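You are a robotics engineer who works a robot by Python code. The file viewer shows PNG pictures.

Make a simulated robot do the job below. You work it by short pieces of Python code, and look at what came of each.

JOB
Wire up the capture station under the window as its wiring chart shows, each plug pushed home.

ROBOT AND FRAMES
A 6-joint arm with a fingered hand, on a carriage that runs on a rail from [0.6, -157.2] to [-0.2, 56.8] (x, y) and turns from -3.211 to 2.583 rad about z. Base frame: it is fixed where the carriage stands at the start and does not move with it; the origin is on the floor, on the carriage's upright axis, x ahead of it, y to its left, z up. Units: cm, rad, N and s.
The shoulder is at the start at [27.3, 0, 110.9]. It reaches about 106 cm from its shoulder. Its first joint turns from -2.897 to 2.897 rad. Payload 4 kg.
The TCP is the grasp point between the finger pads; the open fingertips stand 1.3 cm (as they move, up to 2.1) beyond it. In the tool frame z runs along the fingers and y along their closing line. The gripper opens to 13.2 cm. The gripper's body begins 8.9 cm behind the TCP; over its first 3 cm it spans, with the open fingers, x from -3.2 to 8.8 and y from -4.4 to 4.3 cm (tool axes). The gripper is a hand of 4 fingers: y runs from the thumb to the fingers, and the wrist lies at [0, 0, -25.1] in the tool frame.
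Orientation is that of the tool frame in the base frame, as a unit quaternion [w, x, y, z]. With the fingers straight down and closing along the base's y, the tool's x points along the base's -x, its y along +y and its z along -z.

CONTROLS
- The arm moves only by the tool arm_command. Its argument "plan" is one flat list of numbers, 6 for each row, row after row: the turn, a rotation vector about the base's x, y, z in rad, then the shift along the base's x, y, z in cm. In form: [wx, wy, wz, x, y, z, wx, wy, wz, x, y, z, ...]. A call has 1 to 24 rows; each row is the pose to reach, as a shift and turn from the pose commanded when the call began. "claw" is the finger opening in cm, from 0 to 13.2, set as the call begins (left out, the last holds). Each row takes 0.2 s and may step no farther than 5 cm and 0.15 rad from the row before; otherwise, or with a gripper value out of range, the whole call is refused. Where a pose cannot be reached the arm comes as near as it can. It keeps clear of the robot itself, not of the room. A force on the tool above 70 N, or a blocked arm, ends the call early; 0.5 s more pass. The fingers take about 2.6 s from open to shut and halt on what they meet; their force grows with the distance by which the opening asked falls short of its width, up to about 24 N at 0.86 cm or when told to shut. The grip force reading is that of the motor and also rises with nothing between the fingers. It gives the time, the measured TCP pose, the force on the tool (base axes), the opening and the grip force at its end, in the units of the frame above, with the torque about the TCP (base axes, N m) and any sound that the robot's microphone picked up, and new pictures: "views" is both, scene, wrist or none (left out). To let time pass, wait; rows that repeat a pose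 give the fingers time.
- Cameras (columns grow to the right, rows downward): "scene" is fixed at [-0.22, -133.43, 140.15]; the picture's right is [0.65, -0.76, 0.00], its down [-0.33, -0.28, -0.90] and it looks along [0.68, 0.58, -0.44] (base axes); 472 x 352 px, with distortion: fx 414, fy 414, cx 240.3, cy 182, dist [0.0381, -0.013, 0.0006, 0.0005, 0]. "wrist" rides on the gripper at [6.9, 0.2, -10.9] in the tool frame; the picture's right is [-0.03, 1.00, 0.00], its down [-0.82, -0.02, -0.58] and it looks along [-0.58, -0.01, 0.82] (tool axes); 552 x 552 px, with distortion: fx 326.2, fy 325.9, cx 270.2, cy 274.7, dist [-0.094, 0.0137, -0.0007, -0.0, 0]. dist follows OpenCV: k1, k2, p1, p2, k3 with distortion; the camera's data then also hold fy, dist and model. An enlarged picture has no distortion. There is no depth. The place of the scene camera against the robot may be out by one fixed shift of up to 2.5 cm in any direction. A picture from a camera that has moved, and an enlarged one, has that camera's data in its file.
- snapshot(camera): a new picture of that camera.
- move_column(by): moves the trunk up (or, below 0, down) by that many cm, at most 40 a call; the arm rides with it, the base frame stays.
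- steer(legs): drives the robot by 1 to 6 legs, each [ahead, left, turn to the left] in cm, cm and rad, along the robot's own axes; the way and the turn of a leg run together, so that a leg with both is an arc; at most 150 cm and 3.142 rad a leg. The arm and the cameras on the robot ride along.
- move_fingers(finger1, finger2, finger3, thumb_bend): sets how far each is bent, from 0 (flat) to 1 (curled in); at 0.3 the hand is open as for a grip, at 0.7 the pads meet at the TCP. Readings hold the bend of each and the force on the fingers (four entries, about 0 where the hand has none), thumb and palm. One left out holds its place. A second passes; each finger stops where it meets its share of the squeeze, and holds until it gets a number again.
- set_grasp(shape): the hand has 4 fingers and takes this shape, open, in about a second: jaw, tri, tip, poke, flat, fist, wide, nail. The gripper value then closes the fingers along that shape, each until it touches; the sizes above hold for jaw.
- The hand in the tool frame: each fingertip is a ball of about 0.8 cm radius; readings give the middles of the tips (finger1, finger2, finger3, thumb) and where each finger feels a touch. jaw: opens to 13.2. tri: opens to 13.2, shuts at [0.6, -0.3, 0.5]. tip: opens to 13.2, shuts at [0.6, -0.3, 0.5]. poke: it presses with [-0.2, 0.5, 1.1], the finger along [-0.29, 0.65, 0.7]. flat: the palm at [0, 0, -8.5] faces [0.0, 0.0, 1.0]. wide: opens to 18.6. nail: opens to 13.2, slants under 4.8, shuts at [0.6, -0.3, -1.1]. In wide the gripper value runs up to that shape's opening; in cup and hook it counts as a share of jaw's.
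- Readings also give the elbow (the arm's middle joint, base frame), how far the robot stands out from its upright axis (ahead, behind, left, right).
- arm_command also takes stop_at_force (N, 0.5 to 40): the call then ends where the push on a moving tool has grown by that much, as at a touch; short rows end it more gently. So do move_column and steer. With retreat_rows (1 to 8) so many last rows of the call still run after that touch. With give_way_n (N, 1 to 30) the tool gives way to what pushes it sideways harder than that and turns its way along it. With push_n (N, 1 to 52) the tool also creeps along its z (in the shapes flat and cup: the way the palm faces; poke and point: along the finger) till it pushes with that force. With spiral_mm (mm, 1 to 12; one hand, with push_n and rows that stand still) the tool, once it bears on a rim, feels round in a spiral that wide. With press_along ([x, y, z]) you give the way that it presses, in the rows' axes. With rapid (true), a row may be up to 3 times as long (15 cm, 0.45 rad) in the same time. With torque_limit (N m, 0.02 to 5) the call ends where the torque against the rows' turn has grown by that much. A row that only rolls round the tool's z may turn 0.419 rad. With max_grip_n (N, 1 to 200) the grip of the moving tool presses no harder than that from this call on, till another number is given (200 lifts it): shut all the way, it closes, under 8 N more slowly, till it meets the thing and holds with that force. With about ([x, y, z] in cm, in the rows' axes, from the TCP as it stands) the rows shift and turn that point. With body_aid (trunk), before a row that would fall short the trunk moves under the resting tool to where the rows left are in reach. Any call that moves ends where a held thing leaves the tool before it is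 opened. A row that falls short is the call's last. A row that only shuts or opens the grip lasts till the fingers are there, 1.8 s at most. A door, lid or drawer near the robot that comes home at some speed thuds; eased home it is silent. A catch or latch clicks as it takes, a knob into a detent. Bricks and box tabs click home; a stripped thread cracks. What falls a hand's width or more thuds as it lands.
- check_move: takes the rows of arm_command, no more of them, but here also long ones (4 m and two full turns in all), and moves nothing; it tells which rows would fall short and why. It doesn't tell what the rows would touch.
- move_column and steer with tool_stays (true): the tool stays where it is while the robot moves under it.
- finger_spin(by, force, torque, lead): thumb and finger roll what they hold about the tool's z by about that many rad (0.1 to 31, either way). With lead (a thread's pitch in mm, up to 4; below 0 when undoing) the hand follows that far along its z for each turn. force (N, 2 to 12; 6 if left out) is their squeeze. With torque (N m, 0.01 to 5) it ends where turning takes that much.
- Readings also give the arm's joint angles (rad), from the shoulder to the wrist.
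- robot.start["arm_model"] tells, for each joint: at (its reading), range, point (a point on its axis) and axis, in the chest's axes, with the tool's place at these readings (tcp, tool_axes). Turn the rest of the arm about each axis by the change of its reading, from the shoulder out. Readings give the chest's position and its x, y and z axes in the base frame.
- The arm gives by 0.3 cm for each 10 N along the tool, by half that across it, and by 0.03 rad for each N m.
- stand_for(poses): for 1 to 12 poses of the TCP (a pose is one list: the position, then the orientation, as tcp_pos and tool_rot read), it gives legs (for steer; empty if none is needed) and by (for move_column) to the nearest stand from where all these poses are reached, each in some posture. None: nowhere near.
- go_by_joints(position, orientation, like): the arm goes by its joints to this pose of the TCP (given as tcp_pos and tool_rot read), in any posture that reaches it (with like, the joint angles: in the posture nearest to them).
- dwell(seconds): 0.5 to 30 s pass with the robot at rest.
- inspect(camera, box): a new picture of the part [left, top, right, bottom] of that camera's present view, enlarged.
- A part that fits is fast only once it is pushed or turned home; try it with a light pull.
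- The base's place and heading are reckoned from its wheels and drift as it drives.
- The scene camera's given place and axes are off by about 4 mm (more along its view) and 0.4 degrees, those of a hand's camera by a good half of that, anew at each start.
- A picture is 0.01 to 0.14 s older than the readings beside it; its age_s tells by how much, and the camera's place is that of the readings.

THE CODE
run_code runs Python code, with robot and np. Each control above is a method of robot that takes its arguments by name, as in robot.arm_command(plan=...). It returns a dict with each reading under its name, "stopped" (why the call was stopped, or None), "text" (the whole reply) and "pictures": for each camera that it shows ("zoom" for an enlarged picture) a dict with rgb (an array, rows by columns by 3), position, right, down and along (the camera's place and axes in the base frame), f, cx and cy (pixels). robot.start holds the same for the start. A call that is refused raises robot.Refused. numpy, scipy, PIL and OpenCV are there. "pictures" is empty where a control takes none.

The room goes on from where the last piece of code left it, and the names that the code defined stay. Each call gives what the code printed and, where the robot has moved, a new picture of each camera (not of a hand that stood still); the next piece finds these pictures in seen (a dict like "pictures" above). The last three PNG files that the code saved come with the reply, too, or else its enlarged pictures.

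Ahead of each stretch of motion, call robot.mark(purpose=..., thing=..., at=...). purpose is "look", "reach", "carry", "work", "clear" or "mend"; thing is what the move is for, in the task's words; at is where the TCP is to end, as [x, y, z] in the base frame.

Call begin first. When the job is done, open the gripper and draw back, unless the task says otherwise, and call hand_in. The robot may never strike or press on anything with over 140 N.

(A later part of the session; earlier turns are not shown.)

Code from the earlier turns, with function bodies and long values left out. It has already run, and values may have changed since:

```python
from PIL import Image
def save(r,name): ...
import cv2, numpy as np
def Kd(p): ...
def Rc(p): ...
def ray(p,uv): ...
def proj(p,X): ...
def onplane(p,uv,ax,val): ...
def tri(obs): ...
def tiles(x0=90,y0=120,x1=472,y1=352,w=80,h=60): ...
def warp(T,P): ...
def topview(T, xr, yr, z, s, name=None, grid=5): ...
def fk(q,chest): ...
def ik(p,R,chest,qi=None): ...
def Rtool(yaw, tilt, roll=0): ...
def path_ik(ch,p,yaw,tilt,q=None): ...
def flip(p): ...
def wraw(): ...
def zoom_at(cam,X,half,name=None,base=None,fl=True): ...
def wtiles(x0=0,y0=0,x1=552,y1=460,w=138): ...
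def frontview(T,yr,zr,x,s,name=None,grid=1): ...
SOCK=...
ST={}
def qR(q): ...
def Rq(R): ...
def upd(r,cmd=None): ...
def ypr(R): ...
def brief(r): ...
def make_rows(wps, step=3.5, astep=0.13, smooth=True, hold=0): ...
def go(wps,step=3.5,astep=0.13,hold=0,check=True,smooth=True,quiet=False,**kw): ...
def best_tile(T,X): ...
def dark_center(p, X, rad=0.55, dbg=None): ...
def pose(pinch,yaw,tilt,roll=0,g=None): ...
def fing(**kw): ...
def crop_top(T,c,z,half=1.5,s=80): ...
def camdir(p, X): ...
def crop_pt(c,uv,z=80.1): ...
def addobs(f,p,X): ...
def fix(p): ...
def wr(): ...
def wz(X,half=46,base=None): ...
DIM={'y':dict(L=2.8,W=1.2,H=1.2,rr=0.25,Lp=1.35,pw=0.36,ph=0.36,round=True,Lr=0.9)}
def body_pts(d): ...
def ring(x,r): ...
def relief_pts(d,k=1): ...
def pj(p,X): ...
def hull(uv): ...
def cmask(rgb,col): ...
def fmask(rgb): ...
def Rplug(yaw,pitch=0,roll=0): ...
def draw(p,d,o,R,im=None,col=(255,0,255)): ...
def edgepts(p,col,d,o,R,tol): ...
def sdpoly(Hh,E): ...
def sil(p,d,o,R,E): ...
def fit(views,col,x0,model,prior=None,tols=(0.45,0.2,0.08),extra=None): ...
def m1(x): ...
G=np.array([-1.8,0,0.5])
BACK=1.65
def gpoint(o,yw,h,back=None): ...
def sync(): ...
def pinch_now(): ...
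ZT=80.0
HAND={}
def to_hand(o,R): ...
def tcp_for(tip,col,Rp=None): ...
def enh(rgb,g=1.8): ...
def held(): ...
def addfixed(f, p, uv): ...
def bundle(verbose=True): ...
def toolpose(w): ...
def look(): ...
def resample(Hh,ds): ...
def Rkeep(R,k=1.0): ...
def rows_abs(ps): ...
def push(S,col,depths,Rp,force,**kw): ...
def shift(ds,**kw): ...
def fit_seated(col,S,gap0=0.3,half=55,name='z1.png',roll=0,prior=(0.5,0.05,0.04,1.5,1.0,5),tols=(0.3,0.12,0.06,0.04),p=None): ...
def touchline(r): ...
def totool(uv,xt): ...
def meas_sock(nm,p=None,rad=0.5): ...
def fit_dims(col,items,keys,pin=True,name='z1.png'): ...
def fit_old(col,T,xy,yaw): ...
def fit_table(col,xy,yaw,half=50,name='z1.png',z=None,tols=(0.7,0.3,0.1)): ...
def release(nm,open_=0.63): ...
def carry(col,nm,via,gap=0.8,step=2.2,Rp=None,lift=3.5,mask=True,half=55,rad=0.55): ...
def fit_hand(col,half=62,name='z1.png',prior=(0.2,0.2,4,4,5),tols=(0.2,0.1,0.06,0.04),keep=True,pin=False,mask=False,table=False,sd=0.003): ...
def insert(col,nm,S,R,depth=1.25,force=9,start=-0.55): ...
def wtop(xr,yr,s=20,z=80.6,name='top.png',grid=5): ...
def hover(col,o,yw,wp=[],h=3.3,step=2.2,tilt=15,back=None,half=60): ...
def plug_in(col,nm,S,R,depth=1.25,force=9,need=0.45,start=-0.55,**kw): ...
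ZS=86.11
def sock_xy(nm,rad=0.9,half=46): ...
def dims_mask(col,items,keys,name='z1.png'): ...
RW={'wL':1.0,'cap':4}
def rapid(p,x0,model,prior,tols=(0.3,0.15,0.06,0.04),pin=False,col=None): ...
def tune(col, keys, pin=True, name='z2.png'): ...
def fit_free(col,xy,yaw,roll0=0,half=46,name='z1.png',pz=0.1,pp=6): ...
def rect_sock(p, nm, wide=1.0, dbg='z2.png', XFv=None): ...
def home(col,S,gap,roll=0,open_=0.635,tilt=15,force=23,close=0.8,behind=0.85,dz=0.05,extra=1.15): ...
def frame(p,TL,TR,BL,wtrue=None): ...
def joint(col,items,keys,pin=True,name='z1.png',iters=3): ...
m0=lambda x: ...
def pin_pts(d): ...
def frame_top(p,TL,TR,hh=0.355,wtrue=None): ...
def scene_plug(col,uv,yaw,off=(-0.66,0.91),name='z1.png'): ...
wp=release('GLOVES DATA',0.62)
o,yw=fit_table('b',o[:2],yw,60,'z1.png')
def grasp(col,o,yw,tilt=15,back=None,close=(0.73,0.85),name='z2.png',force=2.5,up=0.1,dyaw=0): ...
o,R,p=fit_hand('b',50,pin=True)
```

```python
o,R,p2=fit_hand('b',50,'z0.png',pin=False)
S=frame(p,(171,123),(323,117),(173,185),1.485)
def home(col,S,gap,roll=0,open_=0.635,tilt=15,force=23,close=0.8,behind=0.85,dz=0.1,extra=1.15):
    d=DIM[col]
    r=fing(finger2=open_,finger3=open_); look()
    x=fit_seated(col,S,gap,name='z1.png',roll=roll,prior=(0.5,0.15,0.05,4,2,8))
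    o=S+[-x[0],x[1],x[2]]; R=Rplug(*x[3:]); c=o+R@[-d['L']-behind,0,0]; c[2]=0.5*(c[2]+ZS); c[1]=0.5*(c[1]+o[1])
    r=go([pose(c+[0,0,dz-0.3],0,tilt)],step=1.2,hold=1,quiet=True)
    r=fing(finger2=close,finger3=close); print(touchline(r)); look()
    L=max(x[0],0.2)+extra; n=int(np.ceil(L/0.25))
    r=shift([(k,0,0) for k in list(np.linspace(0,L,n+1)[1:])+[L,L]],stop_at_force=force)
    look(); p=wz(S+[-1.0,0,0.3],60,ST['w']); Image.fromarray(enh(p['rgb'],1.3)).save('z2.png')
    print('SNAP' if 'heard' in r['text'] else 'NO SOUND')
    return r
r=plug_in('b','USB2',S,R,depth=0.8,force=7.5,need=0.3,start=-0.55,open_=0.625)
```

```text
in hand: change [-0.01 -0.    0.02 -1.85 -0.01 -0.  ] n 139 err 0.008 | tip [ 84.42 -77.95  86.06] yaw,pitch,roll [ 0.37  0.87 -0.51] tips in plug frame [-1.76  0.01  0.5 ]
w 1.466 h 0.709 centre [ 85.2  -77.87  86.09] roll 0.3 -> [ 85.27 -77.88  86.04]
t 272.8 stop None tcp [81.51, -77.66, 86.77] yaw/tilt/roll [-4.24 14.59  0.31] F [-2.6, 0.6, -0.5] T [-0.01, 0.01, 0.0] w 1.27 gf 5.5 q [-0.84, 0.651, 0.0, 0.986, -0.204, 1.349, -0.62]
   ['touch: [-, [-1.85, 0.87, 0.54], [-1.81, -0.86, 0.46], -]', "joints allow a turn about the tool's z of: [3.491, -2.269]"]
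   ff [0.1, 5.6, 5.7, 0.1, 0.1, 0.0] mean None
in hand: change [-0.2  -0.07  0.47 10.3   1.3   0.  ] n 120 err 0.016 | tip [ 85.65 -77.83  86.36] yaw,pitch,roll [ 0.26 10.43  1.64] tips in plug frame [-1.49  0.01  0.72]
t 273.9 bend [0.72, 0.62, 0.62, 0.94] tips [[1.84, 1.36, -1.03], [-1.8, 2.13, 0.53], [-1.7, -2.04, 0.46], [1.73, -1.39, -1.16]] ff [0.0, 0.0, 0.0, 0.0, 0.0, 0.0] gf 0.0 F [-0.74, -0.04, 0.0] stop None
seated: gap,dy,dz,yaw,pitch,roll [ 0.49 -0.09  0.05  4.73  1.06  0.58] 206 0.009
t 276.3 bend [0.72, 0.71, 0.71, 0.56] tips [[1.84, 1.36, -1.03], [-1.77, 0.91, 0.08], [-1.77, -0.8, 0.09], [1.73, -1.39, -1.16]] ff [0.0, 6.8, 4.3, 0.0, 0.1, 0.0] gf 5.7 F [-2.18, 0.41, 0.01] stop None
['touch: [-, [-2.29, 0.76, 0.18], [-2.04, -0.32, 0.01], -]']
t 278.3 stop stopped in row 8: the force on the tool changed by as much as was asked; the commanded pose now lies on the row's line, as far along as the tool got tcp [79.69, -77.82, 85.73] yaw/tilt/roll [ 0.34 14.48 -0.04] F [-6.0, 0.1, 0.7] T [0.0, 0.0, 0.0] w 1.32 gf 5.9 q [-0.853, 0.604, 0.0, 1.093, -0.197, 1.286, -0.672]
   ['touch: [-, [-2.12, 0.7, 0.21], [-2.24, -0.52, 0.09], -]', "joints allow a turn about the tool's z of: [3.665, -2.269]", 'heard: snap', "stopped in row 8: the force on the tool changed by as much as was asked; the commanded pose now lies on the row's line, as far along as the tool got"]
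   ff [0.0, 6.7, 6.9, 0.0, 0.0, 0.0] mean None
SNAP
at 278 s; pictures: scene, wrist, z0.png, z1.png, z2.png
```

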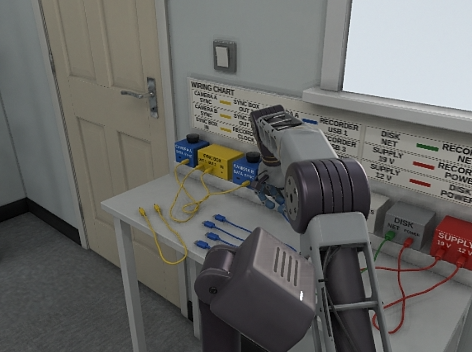

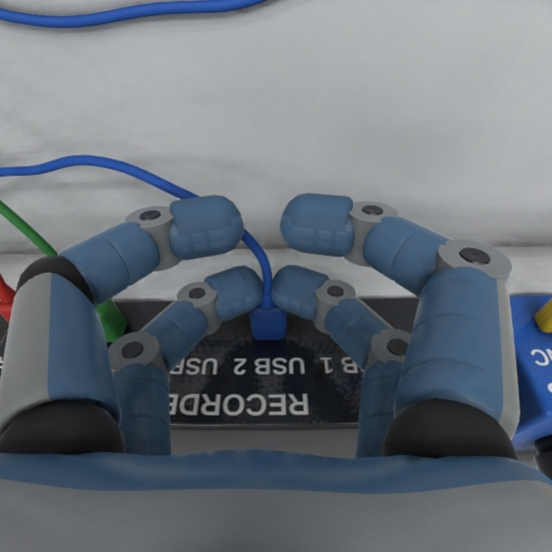

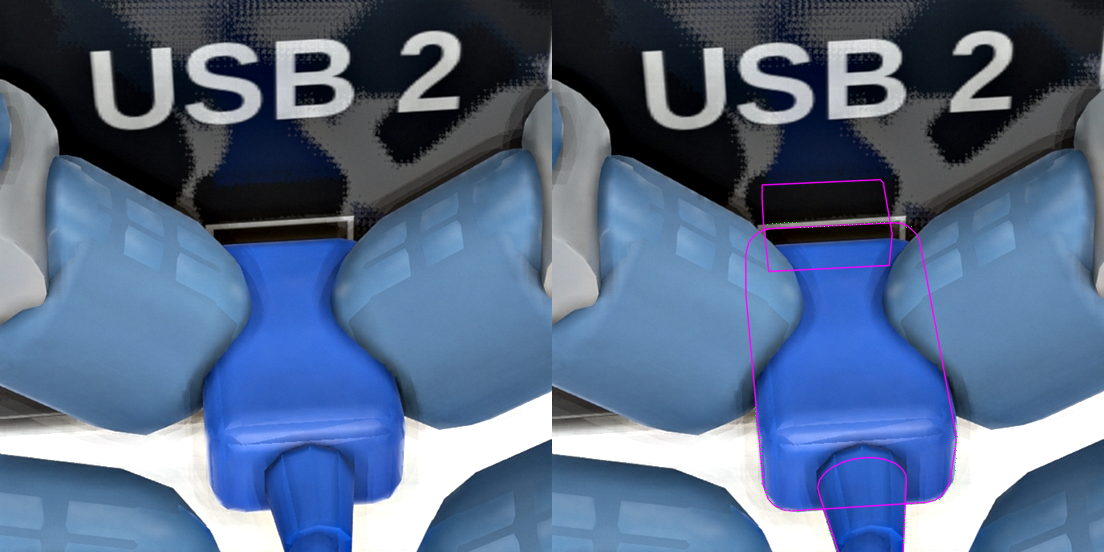

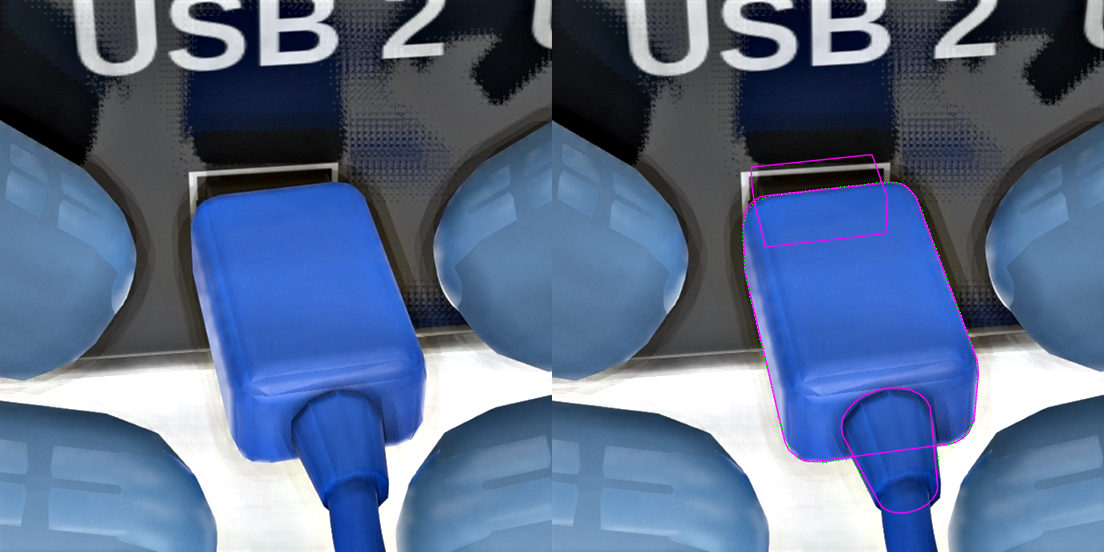

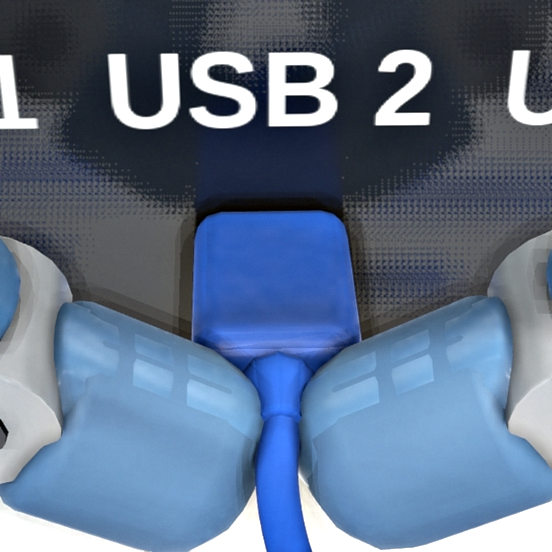

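```python
wp=release('RECORDER USB 2',0.62)
robot.mark(purpose='reach',thing='rear plug of the middle blue cable',at=[71.1,-65.9,81])
r=go(wp+[pose((76,-73,91),25,15),pose((72.5,-68,90),50,15)],step=2.6)
r=robot.steer(legs=[[0,32,0]],tool_stays=True); upd(r); brief(r); print(r['robot x, y, heading'],r['chest position'])
look(); W9=wtop((54,88),(-82,-40),24,z=80.5)
```

```text
t 279.5 bend [0.72, 0.65, 0.63, 0.57] tips [[1.84, 1.36, -1.03], [-1.82, 1.93, 0.2], [-1.82, -1.9, 0.33], [1.73, -1.39, -1.16]] ff [0.0, 0.0, 0.0, 0.0, 0.0, 0.1] gf 0.1 F [-1.78, 0.18, -0.01] stop None
t 281.7 stop None tcp [71.39, -69.36, 90.12] yaw/tilt/roll [50.1  14.97 -0.27] F [0.3, -1.0, -0.7] T [0.04, 0.02, 0.02] w 1.31 gf 0.0 q [-0.965, 0.574, 0.0, 1.031, -0.031, 1.278, -1.466]
   ["joints allow a turn about the tool's z of: [4.363, -1.396]"]
t 288.6 stop None tcp [71.18, -68.71, 90.04] yaw/tilt/roll [50.35 14.97 -0.31] F [0.3, -0.3, 0.2] T [0.0, 0.05, -0.03] w 1.31 gf 0.0 q [-0.517, 0.01, 0.0, 1.833, 0.098, 1.054, -1.955]
[0.34, -95.77, 0.017] [31.05, -94.89, 78.15]
at 289 s; pictures: scene, wrist, top.png
```

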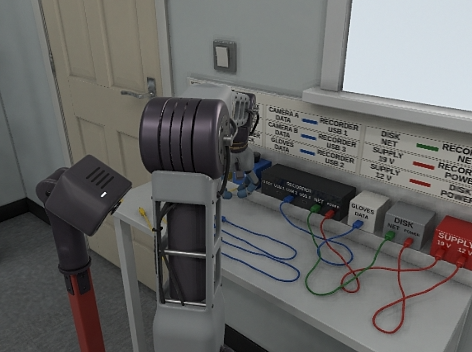

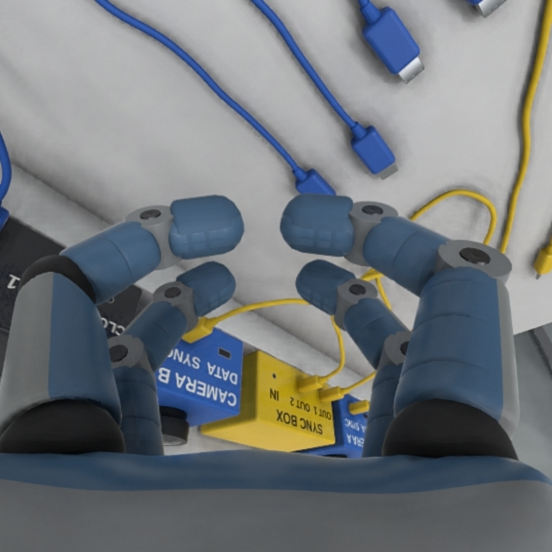

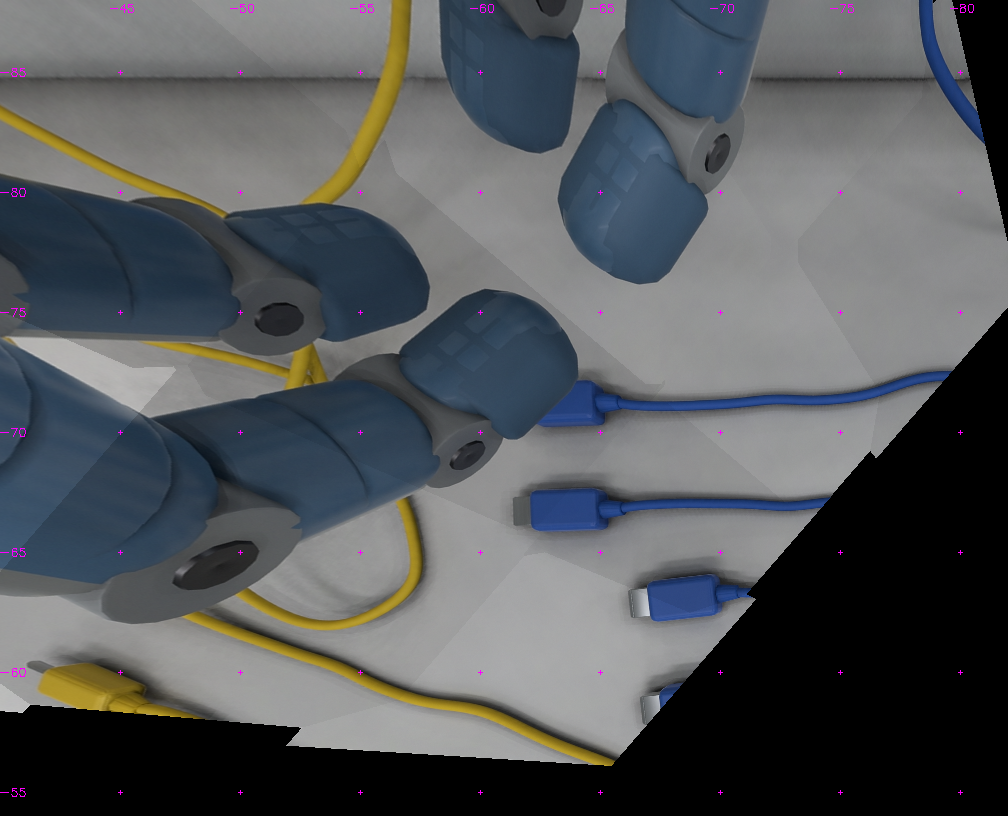

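```python
SOCK.update({'IN':-51.6,'B_DATA':-58.35})
a,_=sock_xy('IN',0.8); b,_=sock_xy('B_DATA',1.1)
o,yw=hover('b',np.array([71.2,-62.35,80.53]),90,[pose((71.4,-65,86.5),80,15)],back=1.7)
o,R,p=grasp('b',o,yw,back=1.75,close=(0.71,0.83))
```

```text
IN on plane [ 85.2  -51.63  86.19] [0.5  0.47] by height [ 85.33 -51.48  86.11]
B_DATA on plane [ 85.2  -58.38  86.18] [1.35 0.59] by height [ 85.31 -58.29  86.11]
t 290.5 stop None tcp [71.03, -65.94, 83.26] yaw/tilt/roll [89.91 14.86 -0.07] F [0.0, -0.7, -0.4] T [0.0, -0.02, 0.02] w 1.31 gf 0.1 q [-0.497, 0.145, 0.0, 1.857, 0.264, 1.025, -2.751]
   ["joints allow a turn about the tool's z of: [5.76, -0.175]"]
plug front [ 71.12 -62.38] z 80.53 yaw 91.8 [287] 0.03
down: stop True F [0.4, -0.6, 0.2] ff [0.0, 0.7, 0.1, 0.1, 0.0, 0.1] ['touch: [-, [-1.42, 1.98, 1.43], -, -]'] q [-0.49, 0.168, 0.0, 1.89, 0.29, 0.979, -2.813]
pinch [ 71.09 -63.96  80.94] want [ 71.17 -64.13  81.  ]
t 293.6 bend [0.72, 0.64, 0.67, 0.52] tips [[1.84, 1.36, -1.03], [-1.8, 1.77, 0.7], [-1.78, -1.23, 0.74], [1.73, -1.39, -1.16]] ff [0.0, 3.1, 6.7, 0.0, 0.0, 0.0] gf 4.8 F [0.94, -0.08, 3.03] stop None
t 294.5 bend [0.72, 0.64, 0.67, 0.52] tips [[1.84, 1.36, -1.03], [-1.8, 1.77, 0.7], [-1.82, -1.08, 0.75], [1.73, -1.39, -1.16]] ff [0.0, 9.4, 8.7, 0.0, 0.0, 0.0] gf 9.4 F [0.49, 0.6, 3.72] stop None
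['touch: [-, [-1.64, 1.17, 0.87], [-1.81, -0.63, 0.82], -]']
in hand: change [ 0.06  0.4  -0.    0.05  0.19  0.01] n 171 err 0.009 | tip [ 70.69 -61.46  80.56] yaw,pitch,roll [91.78  0.05  0.19] tips in plug frame [-1.72  0.09  0.49]
at 295 s; pictures: scene, wrist, z1.png, z2.png
```

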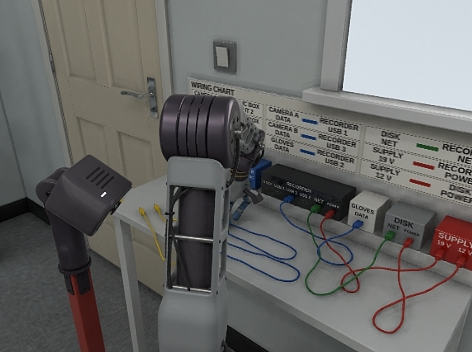

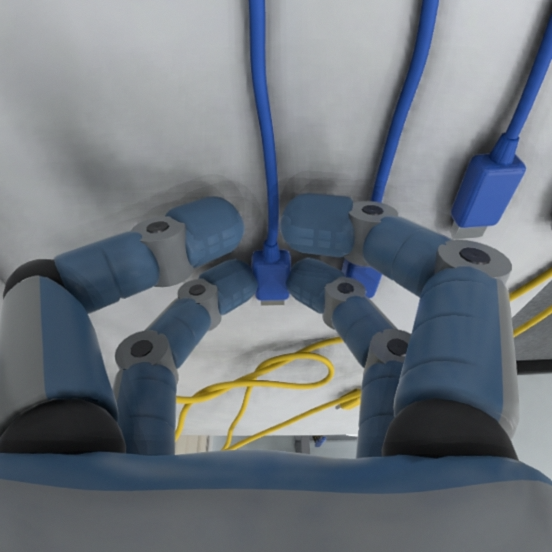

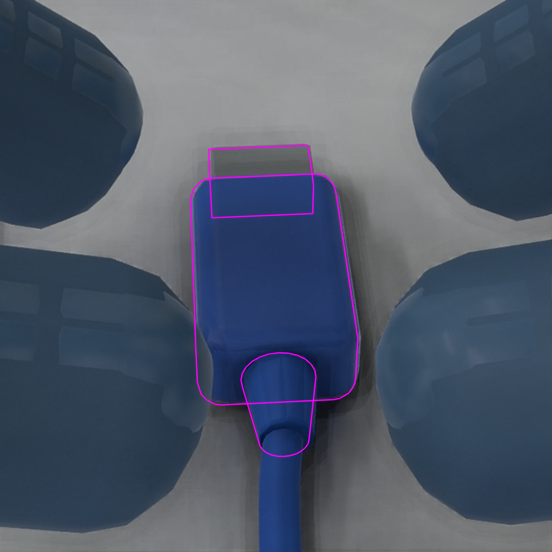

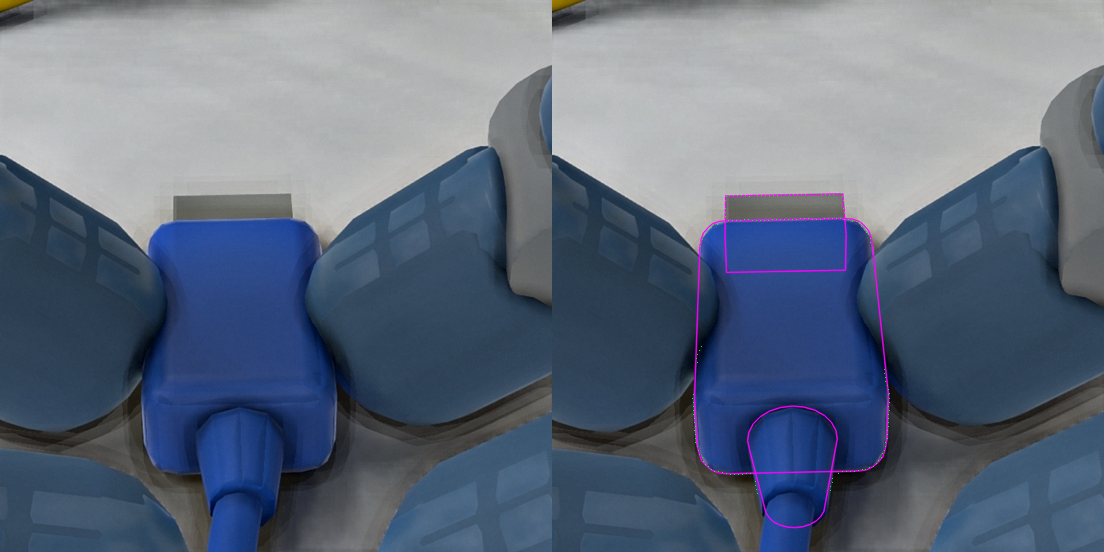

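```python
XF=85.25
SOCK.update({'IN':-51.58,'B_DATA':-58.35,'CLOCK':-69.33,'USB1':-73.55,'USB2':-77.75,'USB3':-81.95,'A_DATA':-32.2})
o,R,p=carry('b','USB1',[pose((73,-66.5,87),62,15),pose((76.5,-71.5,88),22,15)],step=2.2,gap=0.65,half=50)
```

```text
t 297.9 stop None tcp [80.13, -73.8, 86.49] yaw/tilt/roll [ 0.1  15.29 -0.13] F [-0.6, -0.7, 0.1] T [0.0, 0.03, -0.02] w 1.29 gf 7.5 q [-0.445, 0.161, 0.0, 1.747, -0.141, 1.002, -1.051]
   ['touch: [-, [-1.81, 1.14, 0.74], [-1.79, -0.59, 0.76], -]', "joints allow a turn about the tool's z of: [4.014, -1.92]"]
[0.0, 7.4, 7.4, 0.0, 0.0, 0.0]
in hand: change [-0.    0.    0.03  0.91 -0.27 -0.  ] n 145 err 0.008 | tip [ 84.68 -73.63  85.81] yaw,pitch,roll [ 0.26  0.54 -0.38] tips in plug frame [-1.71  0.08  0.49]
at 298 s; pictures: scene, wrist, z1.png
```

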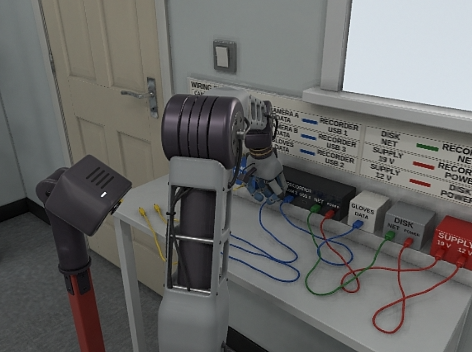

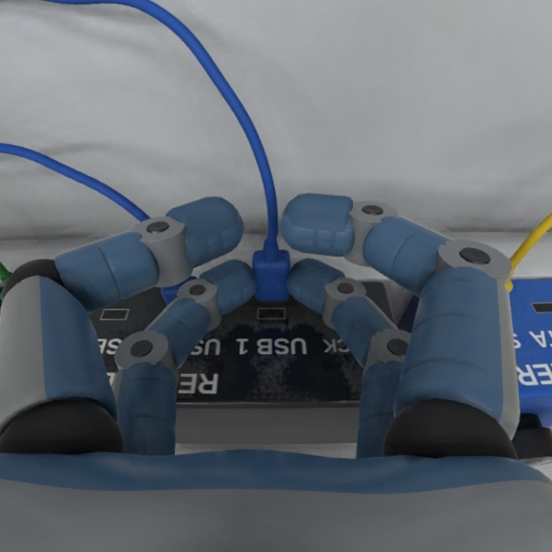

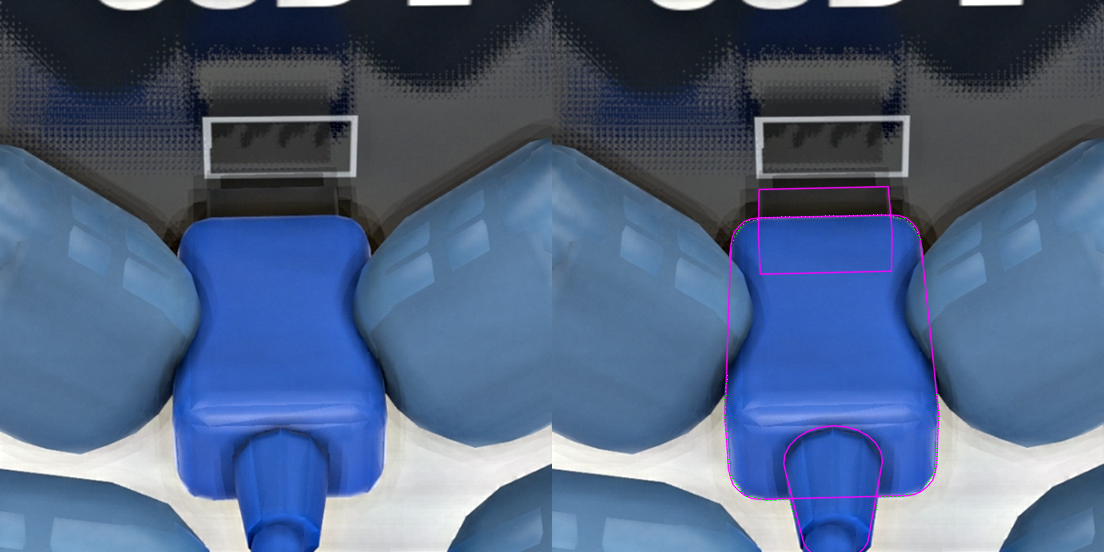

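```python
S=frame(p,(203,117),(358,115),(204,178),1.485)
RW.update(wL=0.1,cap=10)
r=plug_in('b','USB1',S,R,depth=0.72,force=7.5,need=0.25,start=-0.55,open_=0.635)
```

```text
w 1.477 h 0.693 centre [ 85.25 -73.72  86.01] roll 0.0 -> [ 85.26 -73.72  86.  ]
t 300.1 stop stopped in row 7: the force on the tool changed by as much as was asked; the commanded pose now lies on the row's line, as far along as the tool got tcp [81.19, -73.75, 86.79] yaw/tilt/roll [-0.2  14.93  0.26] F [2.2, -0.4, -0.9] T [0.02, -0.01, -0.02] w 1.28 gf 6.7 q [-0.433, 0.182, 0.0, 1.714, -0.131, 1.014, -1.059]
   ['touch: [-, [-1.88, 1.06, 0.59], [-1.84, -0.54, 0.63], -]', "joints allow a turn about the tool's z of: [4.014, -1.92]", "stopped in row 7: the force on the tool changed by as much as was asked; the commanded pose now lies on the row's line, as far along as the tool got"]
   ff [0.0, 6.2, 6.5, 0.0, 0.1, 0.0] mean None
in hand: change [-0.11 -0.03 -1.38  1.99 -0.29  0.  ] n 125 err 0.009 | tip [ 85.59 -73.75  86.03] yaw,pitch,roll [-1.44  2.36 -0.35] tips in plug frame [-1.65 -0.05  0.66]
t 301.0 bend [0.72, 0.62, 0.63, 0.52] tips [[1.84, 1.36, -1.03], [-1.85, 2.17, 0.55], [-1.8, -1.9, 0.51], [1.73, -1.39, -1.16]] ff [0.0, 0.0, 0.1, 0.0, 0.1, 0.0] gf 0.0 F [0.86, 0.1, 0.01] stop None
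seated: gap,dy,dz,yaw,pitch,roll [ 0.65  0.12  0.07 -0.4   1.28 -0.22] 199 0.011
t 303.0 bend [0.72, 0.71, 0.71, 0.56] tips [[1.84, 1.36, -1.03], [-1.8, 0.97, 0.08], [-1.82, -0.82, 0.05], [1.73, -1.39, -1.16]] ff [0.0, 5.5, 5.4, 0.0, 0.0, 0.0] gf 5.4 F [-0.98, -0.07, 0.05] stop None
['touch: [-, [-2.15, 0.51, 0.22], [-1.99, -0.34, 0.06], -]']
t 305.1 stop stopped in row 8: the force on the tool changed by as much as was asked; the commanded pose now lies on the row's line, as far along as the tool got tcp [79.66, -73.52, 85.7] yaw/tilt/roll [-0.23 14.48  0.03] F [-6.0, -0.9, -0.1] T [-0.02, -0.02, 0.01] w 1.32 gf 7.0 q [-0.449, 0.164, 0.0, 1.765, -0.134, 0.993, -1.04]
   ['touch: [-, [-2.13, 0.46, 0.05], [-2.09, -0.43, 0.08], -]', "joints allow a turn about the tool's z of: [4.014, -1.92]", 'heard: snap', "stopped in row 8: the force on the tool changed by as much as was asked; the commanded pose now lies on the row's line, as far along as the tool got"]
   ff [0.1, 7.2, 7.0, 0.0, 0.0, 0.0] mean None
SNAP
at 305 s; pictures: scene, wrist, z0.png, z1.png, z2.png
```

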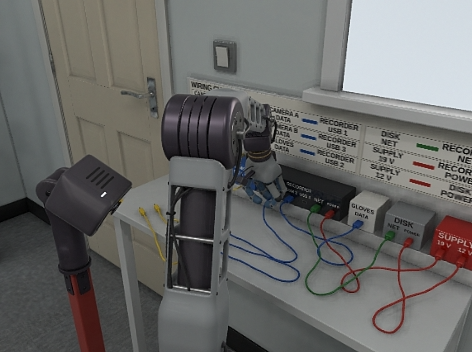

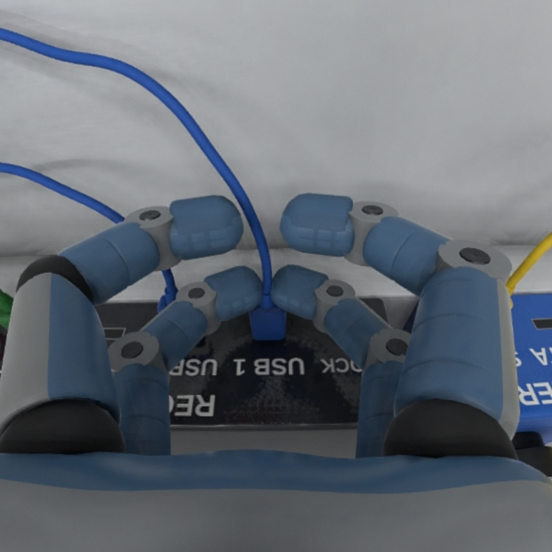

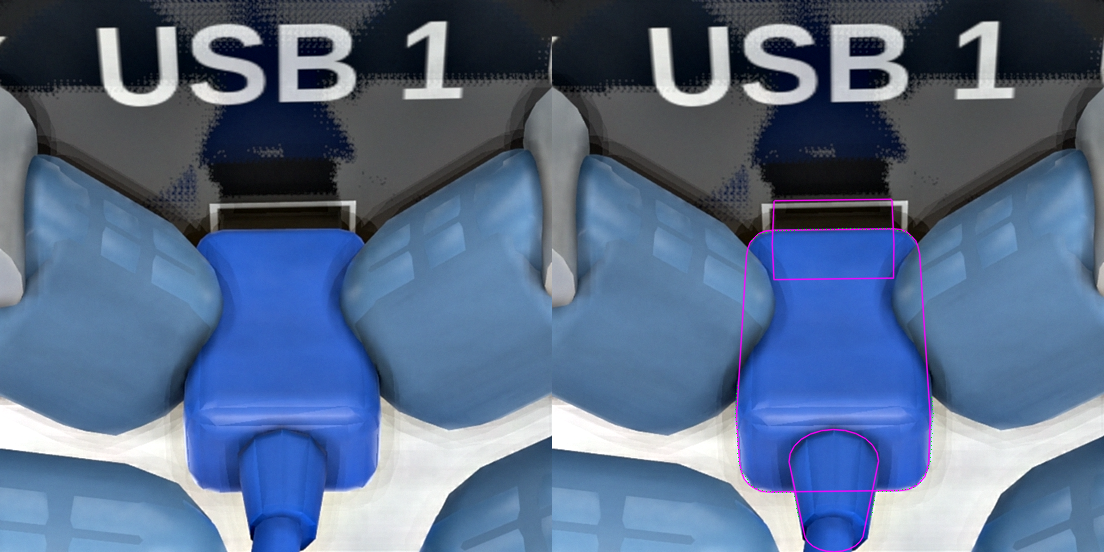

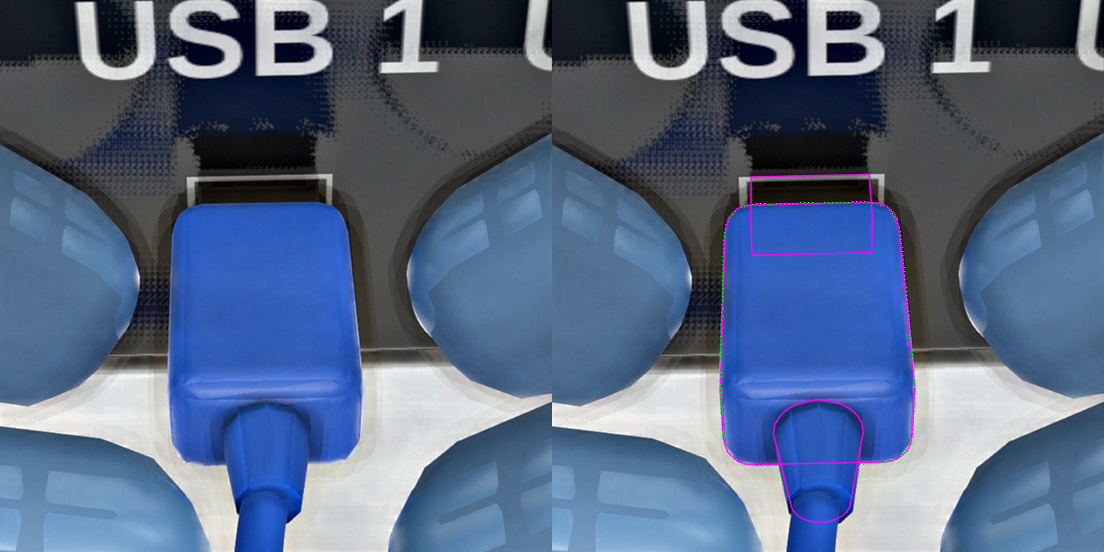

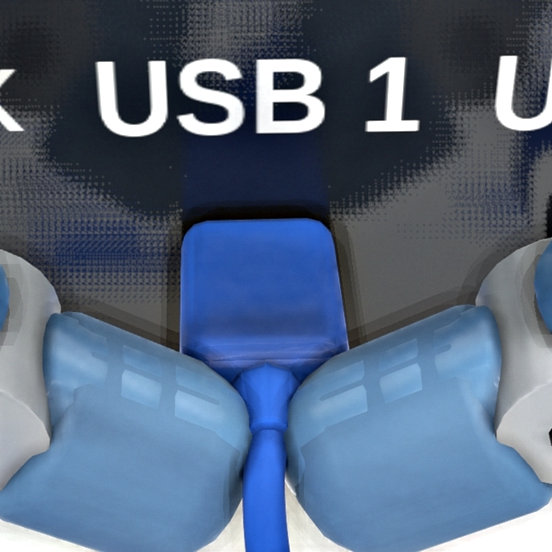

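```python
RW.update(wL=0.3,cap=10)
wp=release('RECORDER USB 1',0.655)
o=np.array([66.7,-62.3,80.53]); yw=90
robot.mark(purpose='reach',thing='other plug of the middle blue cable',at=[66.7,-65.9,81])
r=go(wp+[pose((73,-69,90),42,15),pose(gpoint(o,yw,8),yw-8,15),pose(gpoint(o,yw,4.5),yw,15)],step=2.3,hold=1)
r=fing(finger2=0.62,finger3=0.62)
o,yw=fit_table('b',o[:2],yw,70,'z1.png')
```

```text
t 306.3 bend [0.72, 0.67, 0.66, 0.57] tips [[1.84, 1.36, -1.03], [-1.79, 1.53, 0.34], [-1.8, -1.49, 0.42], [1.73, -1.39, -1.16]] ff [0.0, 0.2, 0.0, 0.1, 0.1, 0.1] gf 0.1 F [-1.61, -0.01, -0.17] stop None
t 309.8 stop None tcp [66.73, -65.49, 84.35] yaw/tilt/roll [90.33 15.36  0.04] F [0.2, -0.7, 0.4] T [0.0, -0.02, 0.01] w 1.3 gf 0.0 q [-0.546, 0.056, 0.0, 1.934, 0.267, 1.023, -2.709]
   ["joints allow a turn about the tool's z of: [5.585, -0.175]"]
t 310.7 bend [0.72, 0.62, 0.62, 0.53] tips [[1.84, 1.36, -1.03], [-1.85, 2.08, 0.45], [-1.72, -2.14, 0.5], [1.73, -1.39, -1.16]] ff [0.1, 0.0, 0.0, 0.0, 0.1, 0.0] gf 0.0 F [-0.26, 0.25, -0.18] stop None
plug front [ 66.56 -62.64] z 80.53 yaw 93.3 [211] 0.025
at 311 s; pictures: scene, wrist, z1.png
```

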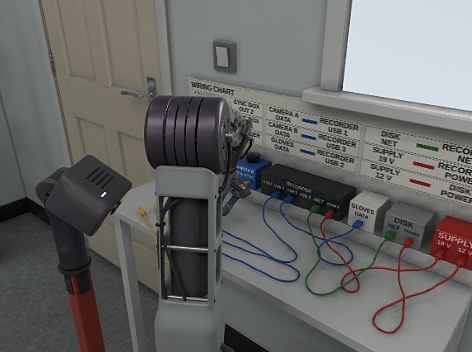

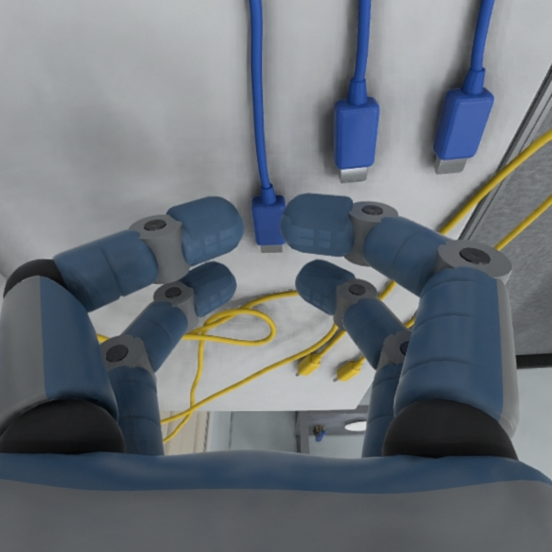

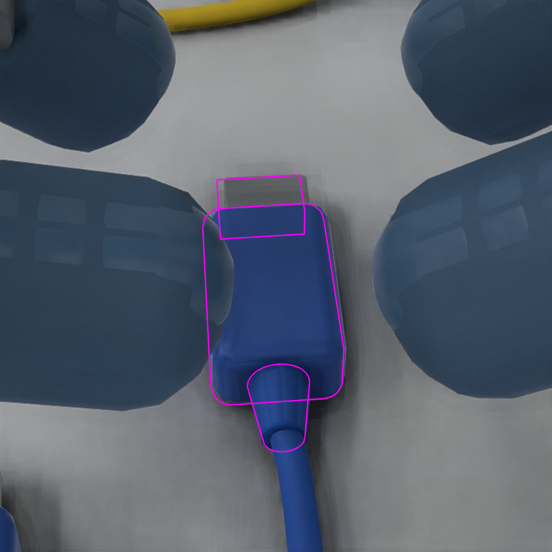

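```python
o,R,p=grasp('b',o+[0.06,0,0],yw,back=1.75,close=(0.71,0.83),dyaw=-1.5)
if o is not None and min(ST['r']['finger forces'][1:3])>5:
    robot.mark(purpose='carry',thing='blue plug to CAMERA A DATA',at=[81.5,-32.3,86.5])
    r=go([(ST['p']+[0,0,3.5],ST['R']),pose((70,-61,89.5),65,15)],step=2.2)
    r=robot.steer(legs=[[0,14,0]]); upd(r); brief(r); print(r['robot x, y, heading'],r['finger forces'])
    o,R,p=fit_hand('b',55,'z1.png',pin=False)
```

```text
down: stop True F [-0.4, -0.4, 0.9] ff [0.0, 0.0, 0.7, 0.1, 0.0, 0.1] ['touch: [-, -, [-1.45, -2.06, 1.62], -]'] q [-0.536, 0.08, 0.0, 2.002, 0.288, 0.942, -2.777]
pinch [ 66.63 -64.27  81.05] want [ 66.72 -64.39  81.  ]
t 314.4 bend [0.72, 0.65, 0.65, 0.52] tips [[1.84, 1.36, -1.03], [-1.82, 1.41, 0.7], [-1.86, -1.42, 0.7], [1.73, -1.39, -1.16]] ff [0.0, 7.7, 4.7, 0.0, 0.1, 0.0] gf 5.7 F [-0.29, -0.18, 2.8] stop None
t 315.2 bend [0.72, 0.66, 0.66, 0.52] tips [[1.84, 1.36, -1.03], [-1.82, 1.41, 0.7], [-1.86, -1.42, 0.7], [1.73, -1.39, -1.16]] ff [0.1, 10.7, 8.4, 0.0, 0.0, 0.0] gf 9.5 F [-0.78, -0.26, 3.75] stop None
['touch: [-, [-1.68, 0.97, 0.92], [-1.81, -0.9, 0.8], -]']
in hand: change [ 0.05  0.22 -0.65 -0.52  0.08 -0.  ] n 171 err 0.009 | tip [ 66.39 -61.72  80.53] yaw,pitch,roll [91.92 -0.52  0.08] tips in plug frame [-1.7  -0.01  0.49]
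t 316.9 stop None tcp [69.2, -62.53, 89.34] yaw/tilt/roll [64.8  14.8   0.14] F [-0.9, 0.9, 0.2] T [0.0, 0.02, -0.03] w 1.3 gf 7.7 q [-0.623, 0.077, 0.0, 1.777, 0.141, 1.066, -2.117]
   ['touch: [-, [-1.82, 0.92, 0.76], [-1.8, -0.78, 0.68], -]', "joints allow a turn about the tool's z of: [5.061, -0.873]"]
t 318.4 stop None tcp [69.29, -48.39, 89.32] yaw/tilt/roll [64.88 14.73  0.03] F [0.0, -0.7, 0.4] T [0.0, 0.05, 0.0] w 1.3 gf 8.2 q [-0.623, 0.075, 0.0, 1.777, 0.143, 1.066, -2.121]
   ['touch: [-, [-1.79, 0.92, 0.65], [-1.82, -0.81, 0.74], -]']
[0.33, -81.07, 0.019] [0.0, 7.4, 7.5, 0.0, 0.0, 0.1]
in hand: change [-0.    0.   -0.07  0.18 -0.55 -0.  ] n 132 err 0.008 | tip [ 71.2  -44.28  88.58] yaw,pitch,roll [64.97 -1.   -0.33] tips in plug frame [-1.7  -0.02  0.5 ]
at 318 s; pictures: scene, wrist, z2.png, z1.png
```

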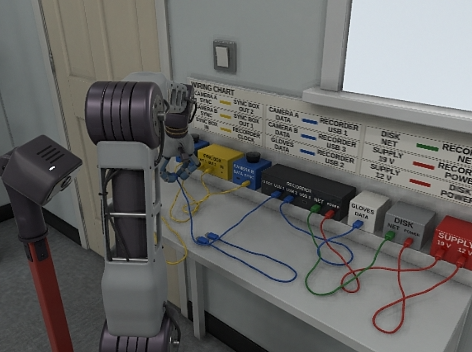

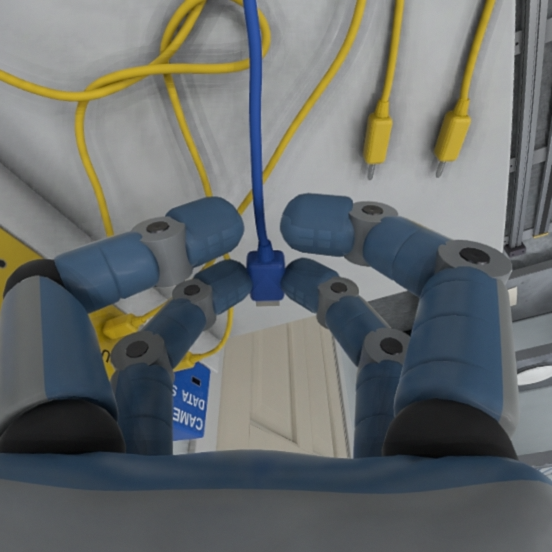

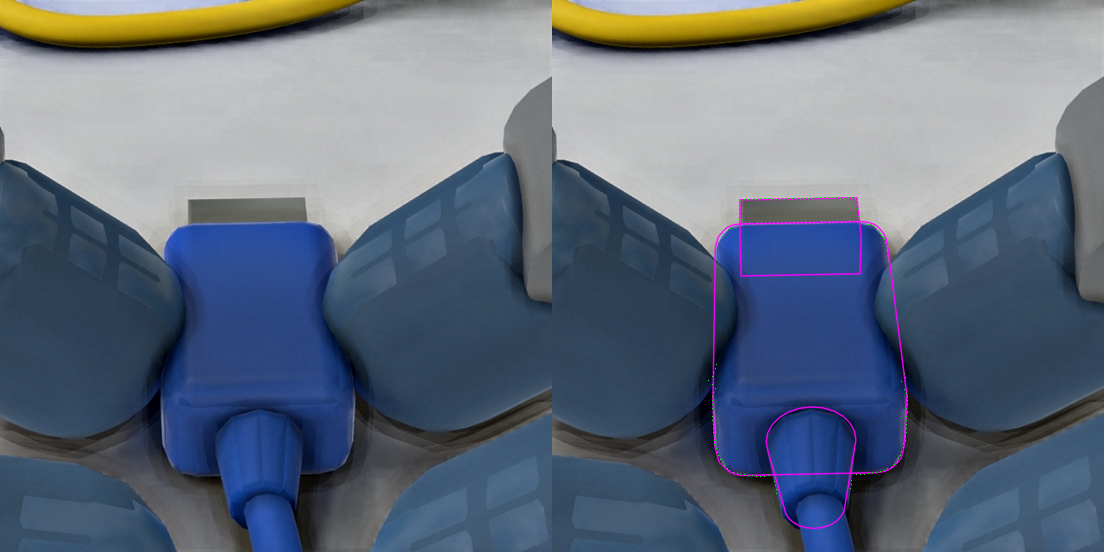

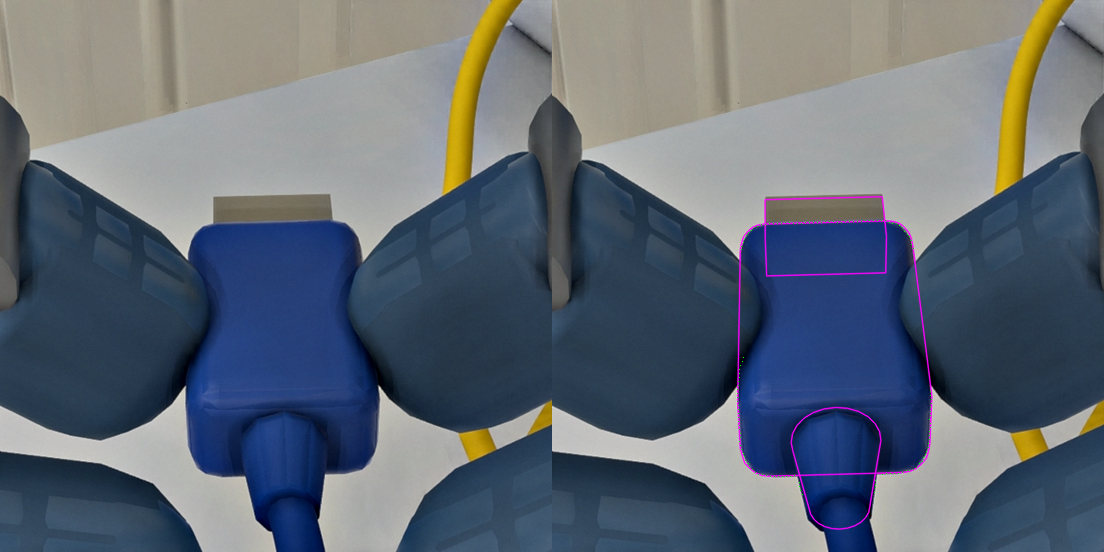

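```python
s=save(robot.inspect(camera='scene',box=[165,190,285,280]),'z1.png')
a,_=sock_xy('A_DATA',1.2); b,_=sock_xy('IN',0.9)
```

```text
A_DATA on plane [ 85.25 -32.16  86.02] [1.35 0.59] by height [ 85.1  -32.34  86.11]
IN on plane [ 85.25 -52.09  86.33] [1.11 1.81] by height [ 85.63 -52.    86.11]
at 318 s; pictures: z1.png
```

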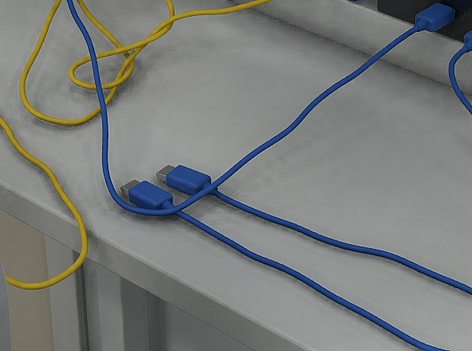

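```python
XF=85.15; SOCK['A_DATA']=-32.25
RW.update(wL=1.0,cap=4)
o,R,p=carry('b','A_DATA',[pose((71,-44,96),52,15),pose((75,-36,97),28,15),pose((78,-32.5,91),5,15)],lift=0,step=2.2,gap=0.7,half=50)
s=save(robot.inspect(camera='scene',box=[165,160,305,265]),'z2.png')
```

```text
t 321.7 stop None tcp [79.99, -32.17, 86.72] yaw/tilt/roll [ 0.19 15.99  0.55] F [0.0, 0.8, -0.8] T [-0.07, -0.01, -0.01] w 1.3 gf 7.8 q [-0.836, 0.567, 0.0, 1.133, -0.213, 1.253, -0.672]
   ['touch: [-, [-1.91, 0.88, 0.66], [-1.79, -0.87, 0.65], -]', "joints allow a turn about the tool's z of: [3.665, -2.269]"]
[0.1, 7.3, 7.7, 0.1, 0.0, 0.0]
in hand: change [ 0.   -0.    0.84  2.38 -0.39 -0.  ] n 144 err 0.009 | tip [ 84.45 -32.23  86.19] yaw,pitch,roll [ 1.12  2.49 -0.35] tips in plug frame [-1.68 -0.02  0.49]
at 323 s; pictures: scene, wrist, z1.png, z2.png
```

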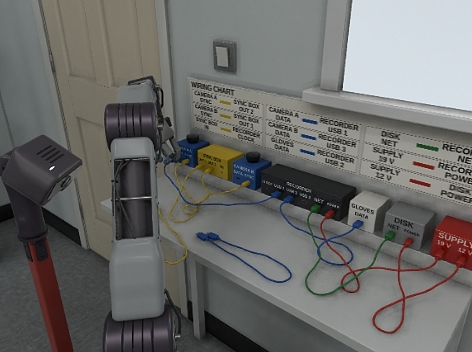

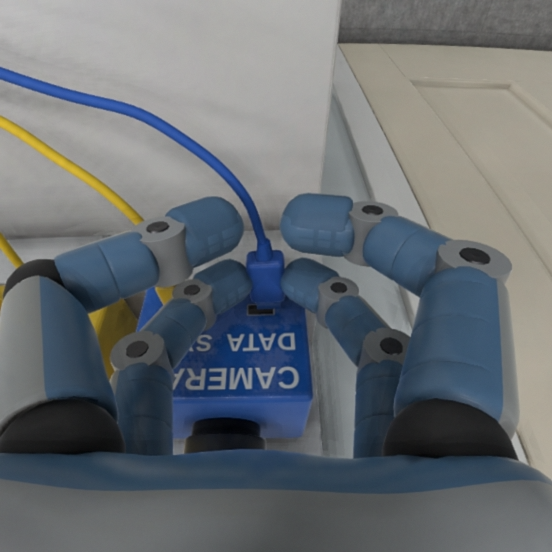

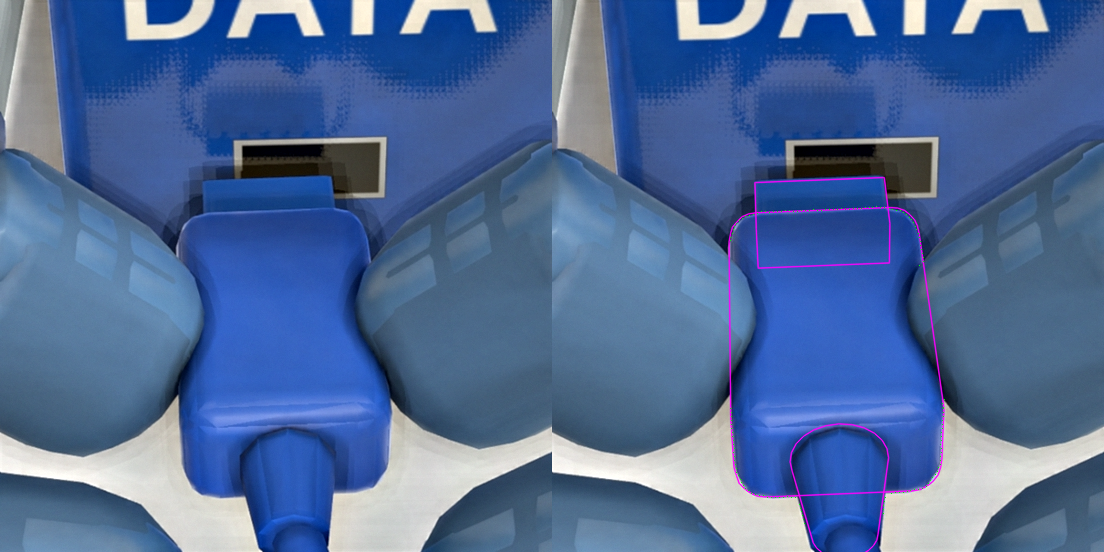

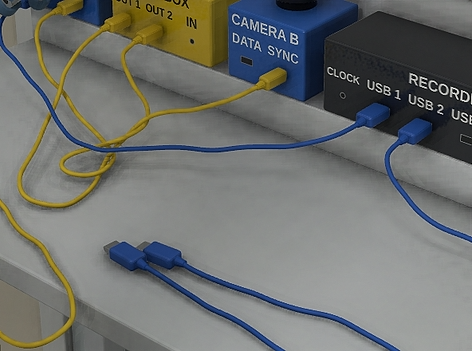

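```python
S=frame_top(p,(233,140),(387,136),wtrue=1.48)
r=go([tcp_for(S+[-0.35,0,0],'b')],step=0.5,hold=1)
o,R,p=fit_hand('b',50,pin=False)
```

```text
w 1.498 centre [ 85.15 -32.67  85.95] -> [ 85.03 -32.66  86.02]
t 324.3 stop None tcp [80.23, -32.59, 86.91] yaw/tilt/roll [-1.13 13.31  1.17] F [-0.1, 0.0, -0.4] T [0.01, 0.05, 0.0] w 1.3 gf 7.4 q [-0.817, 0.585, 0.0, 1.093, -0.168, 1.299, -0.682]
   ['touch: [-, [-1.89, 0.9, 0.69], [-1.8, -0.86, 0.7], -]', "joints allow a turn about the tool's z of: [3.665, -2.269]"]
in hand: change [ 0.02  0.    0.31  1.34 -0.1  -0.  ] n 147 err 0.008 | tip [ 84.74 -32.74  86.17] yaw,pitch,roll [-0.03  1.24  0.14] tips in plug frame [-1.68 -0.02  0.48]
at 324 s; pictures: scene, wrist, z1.png
```

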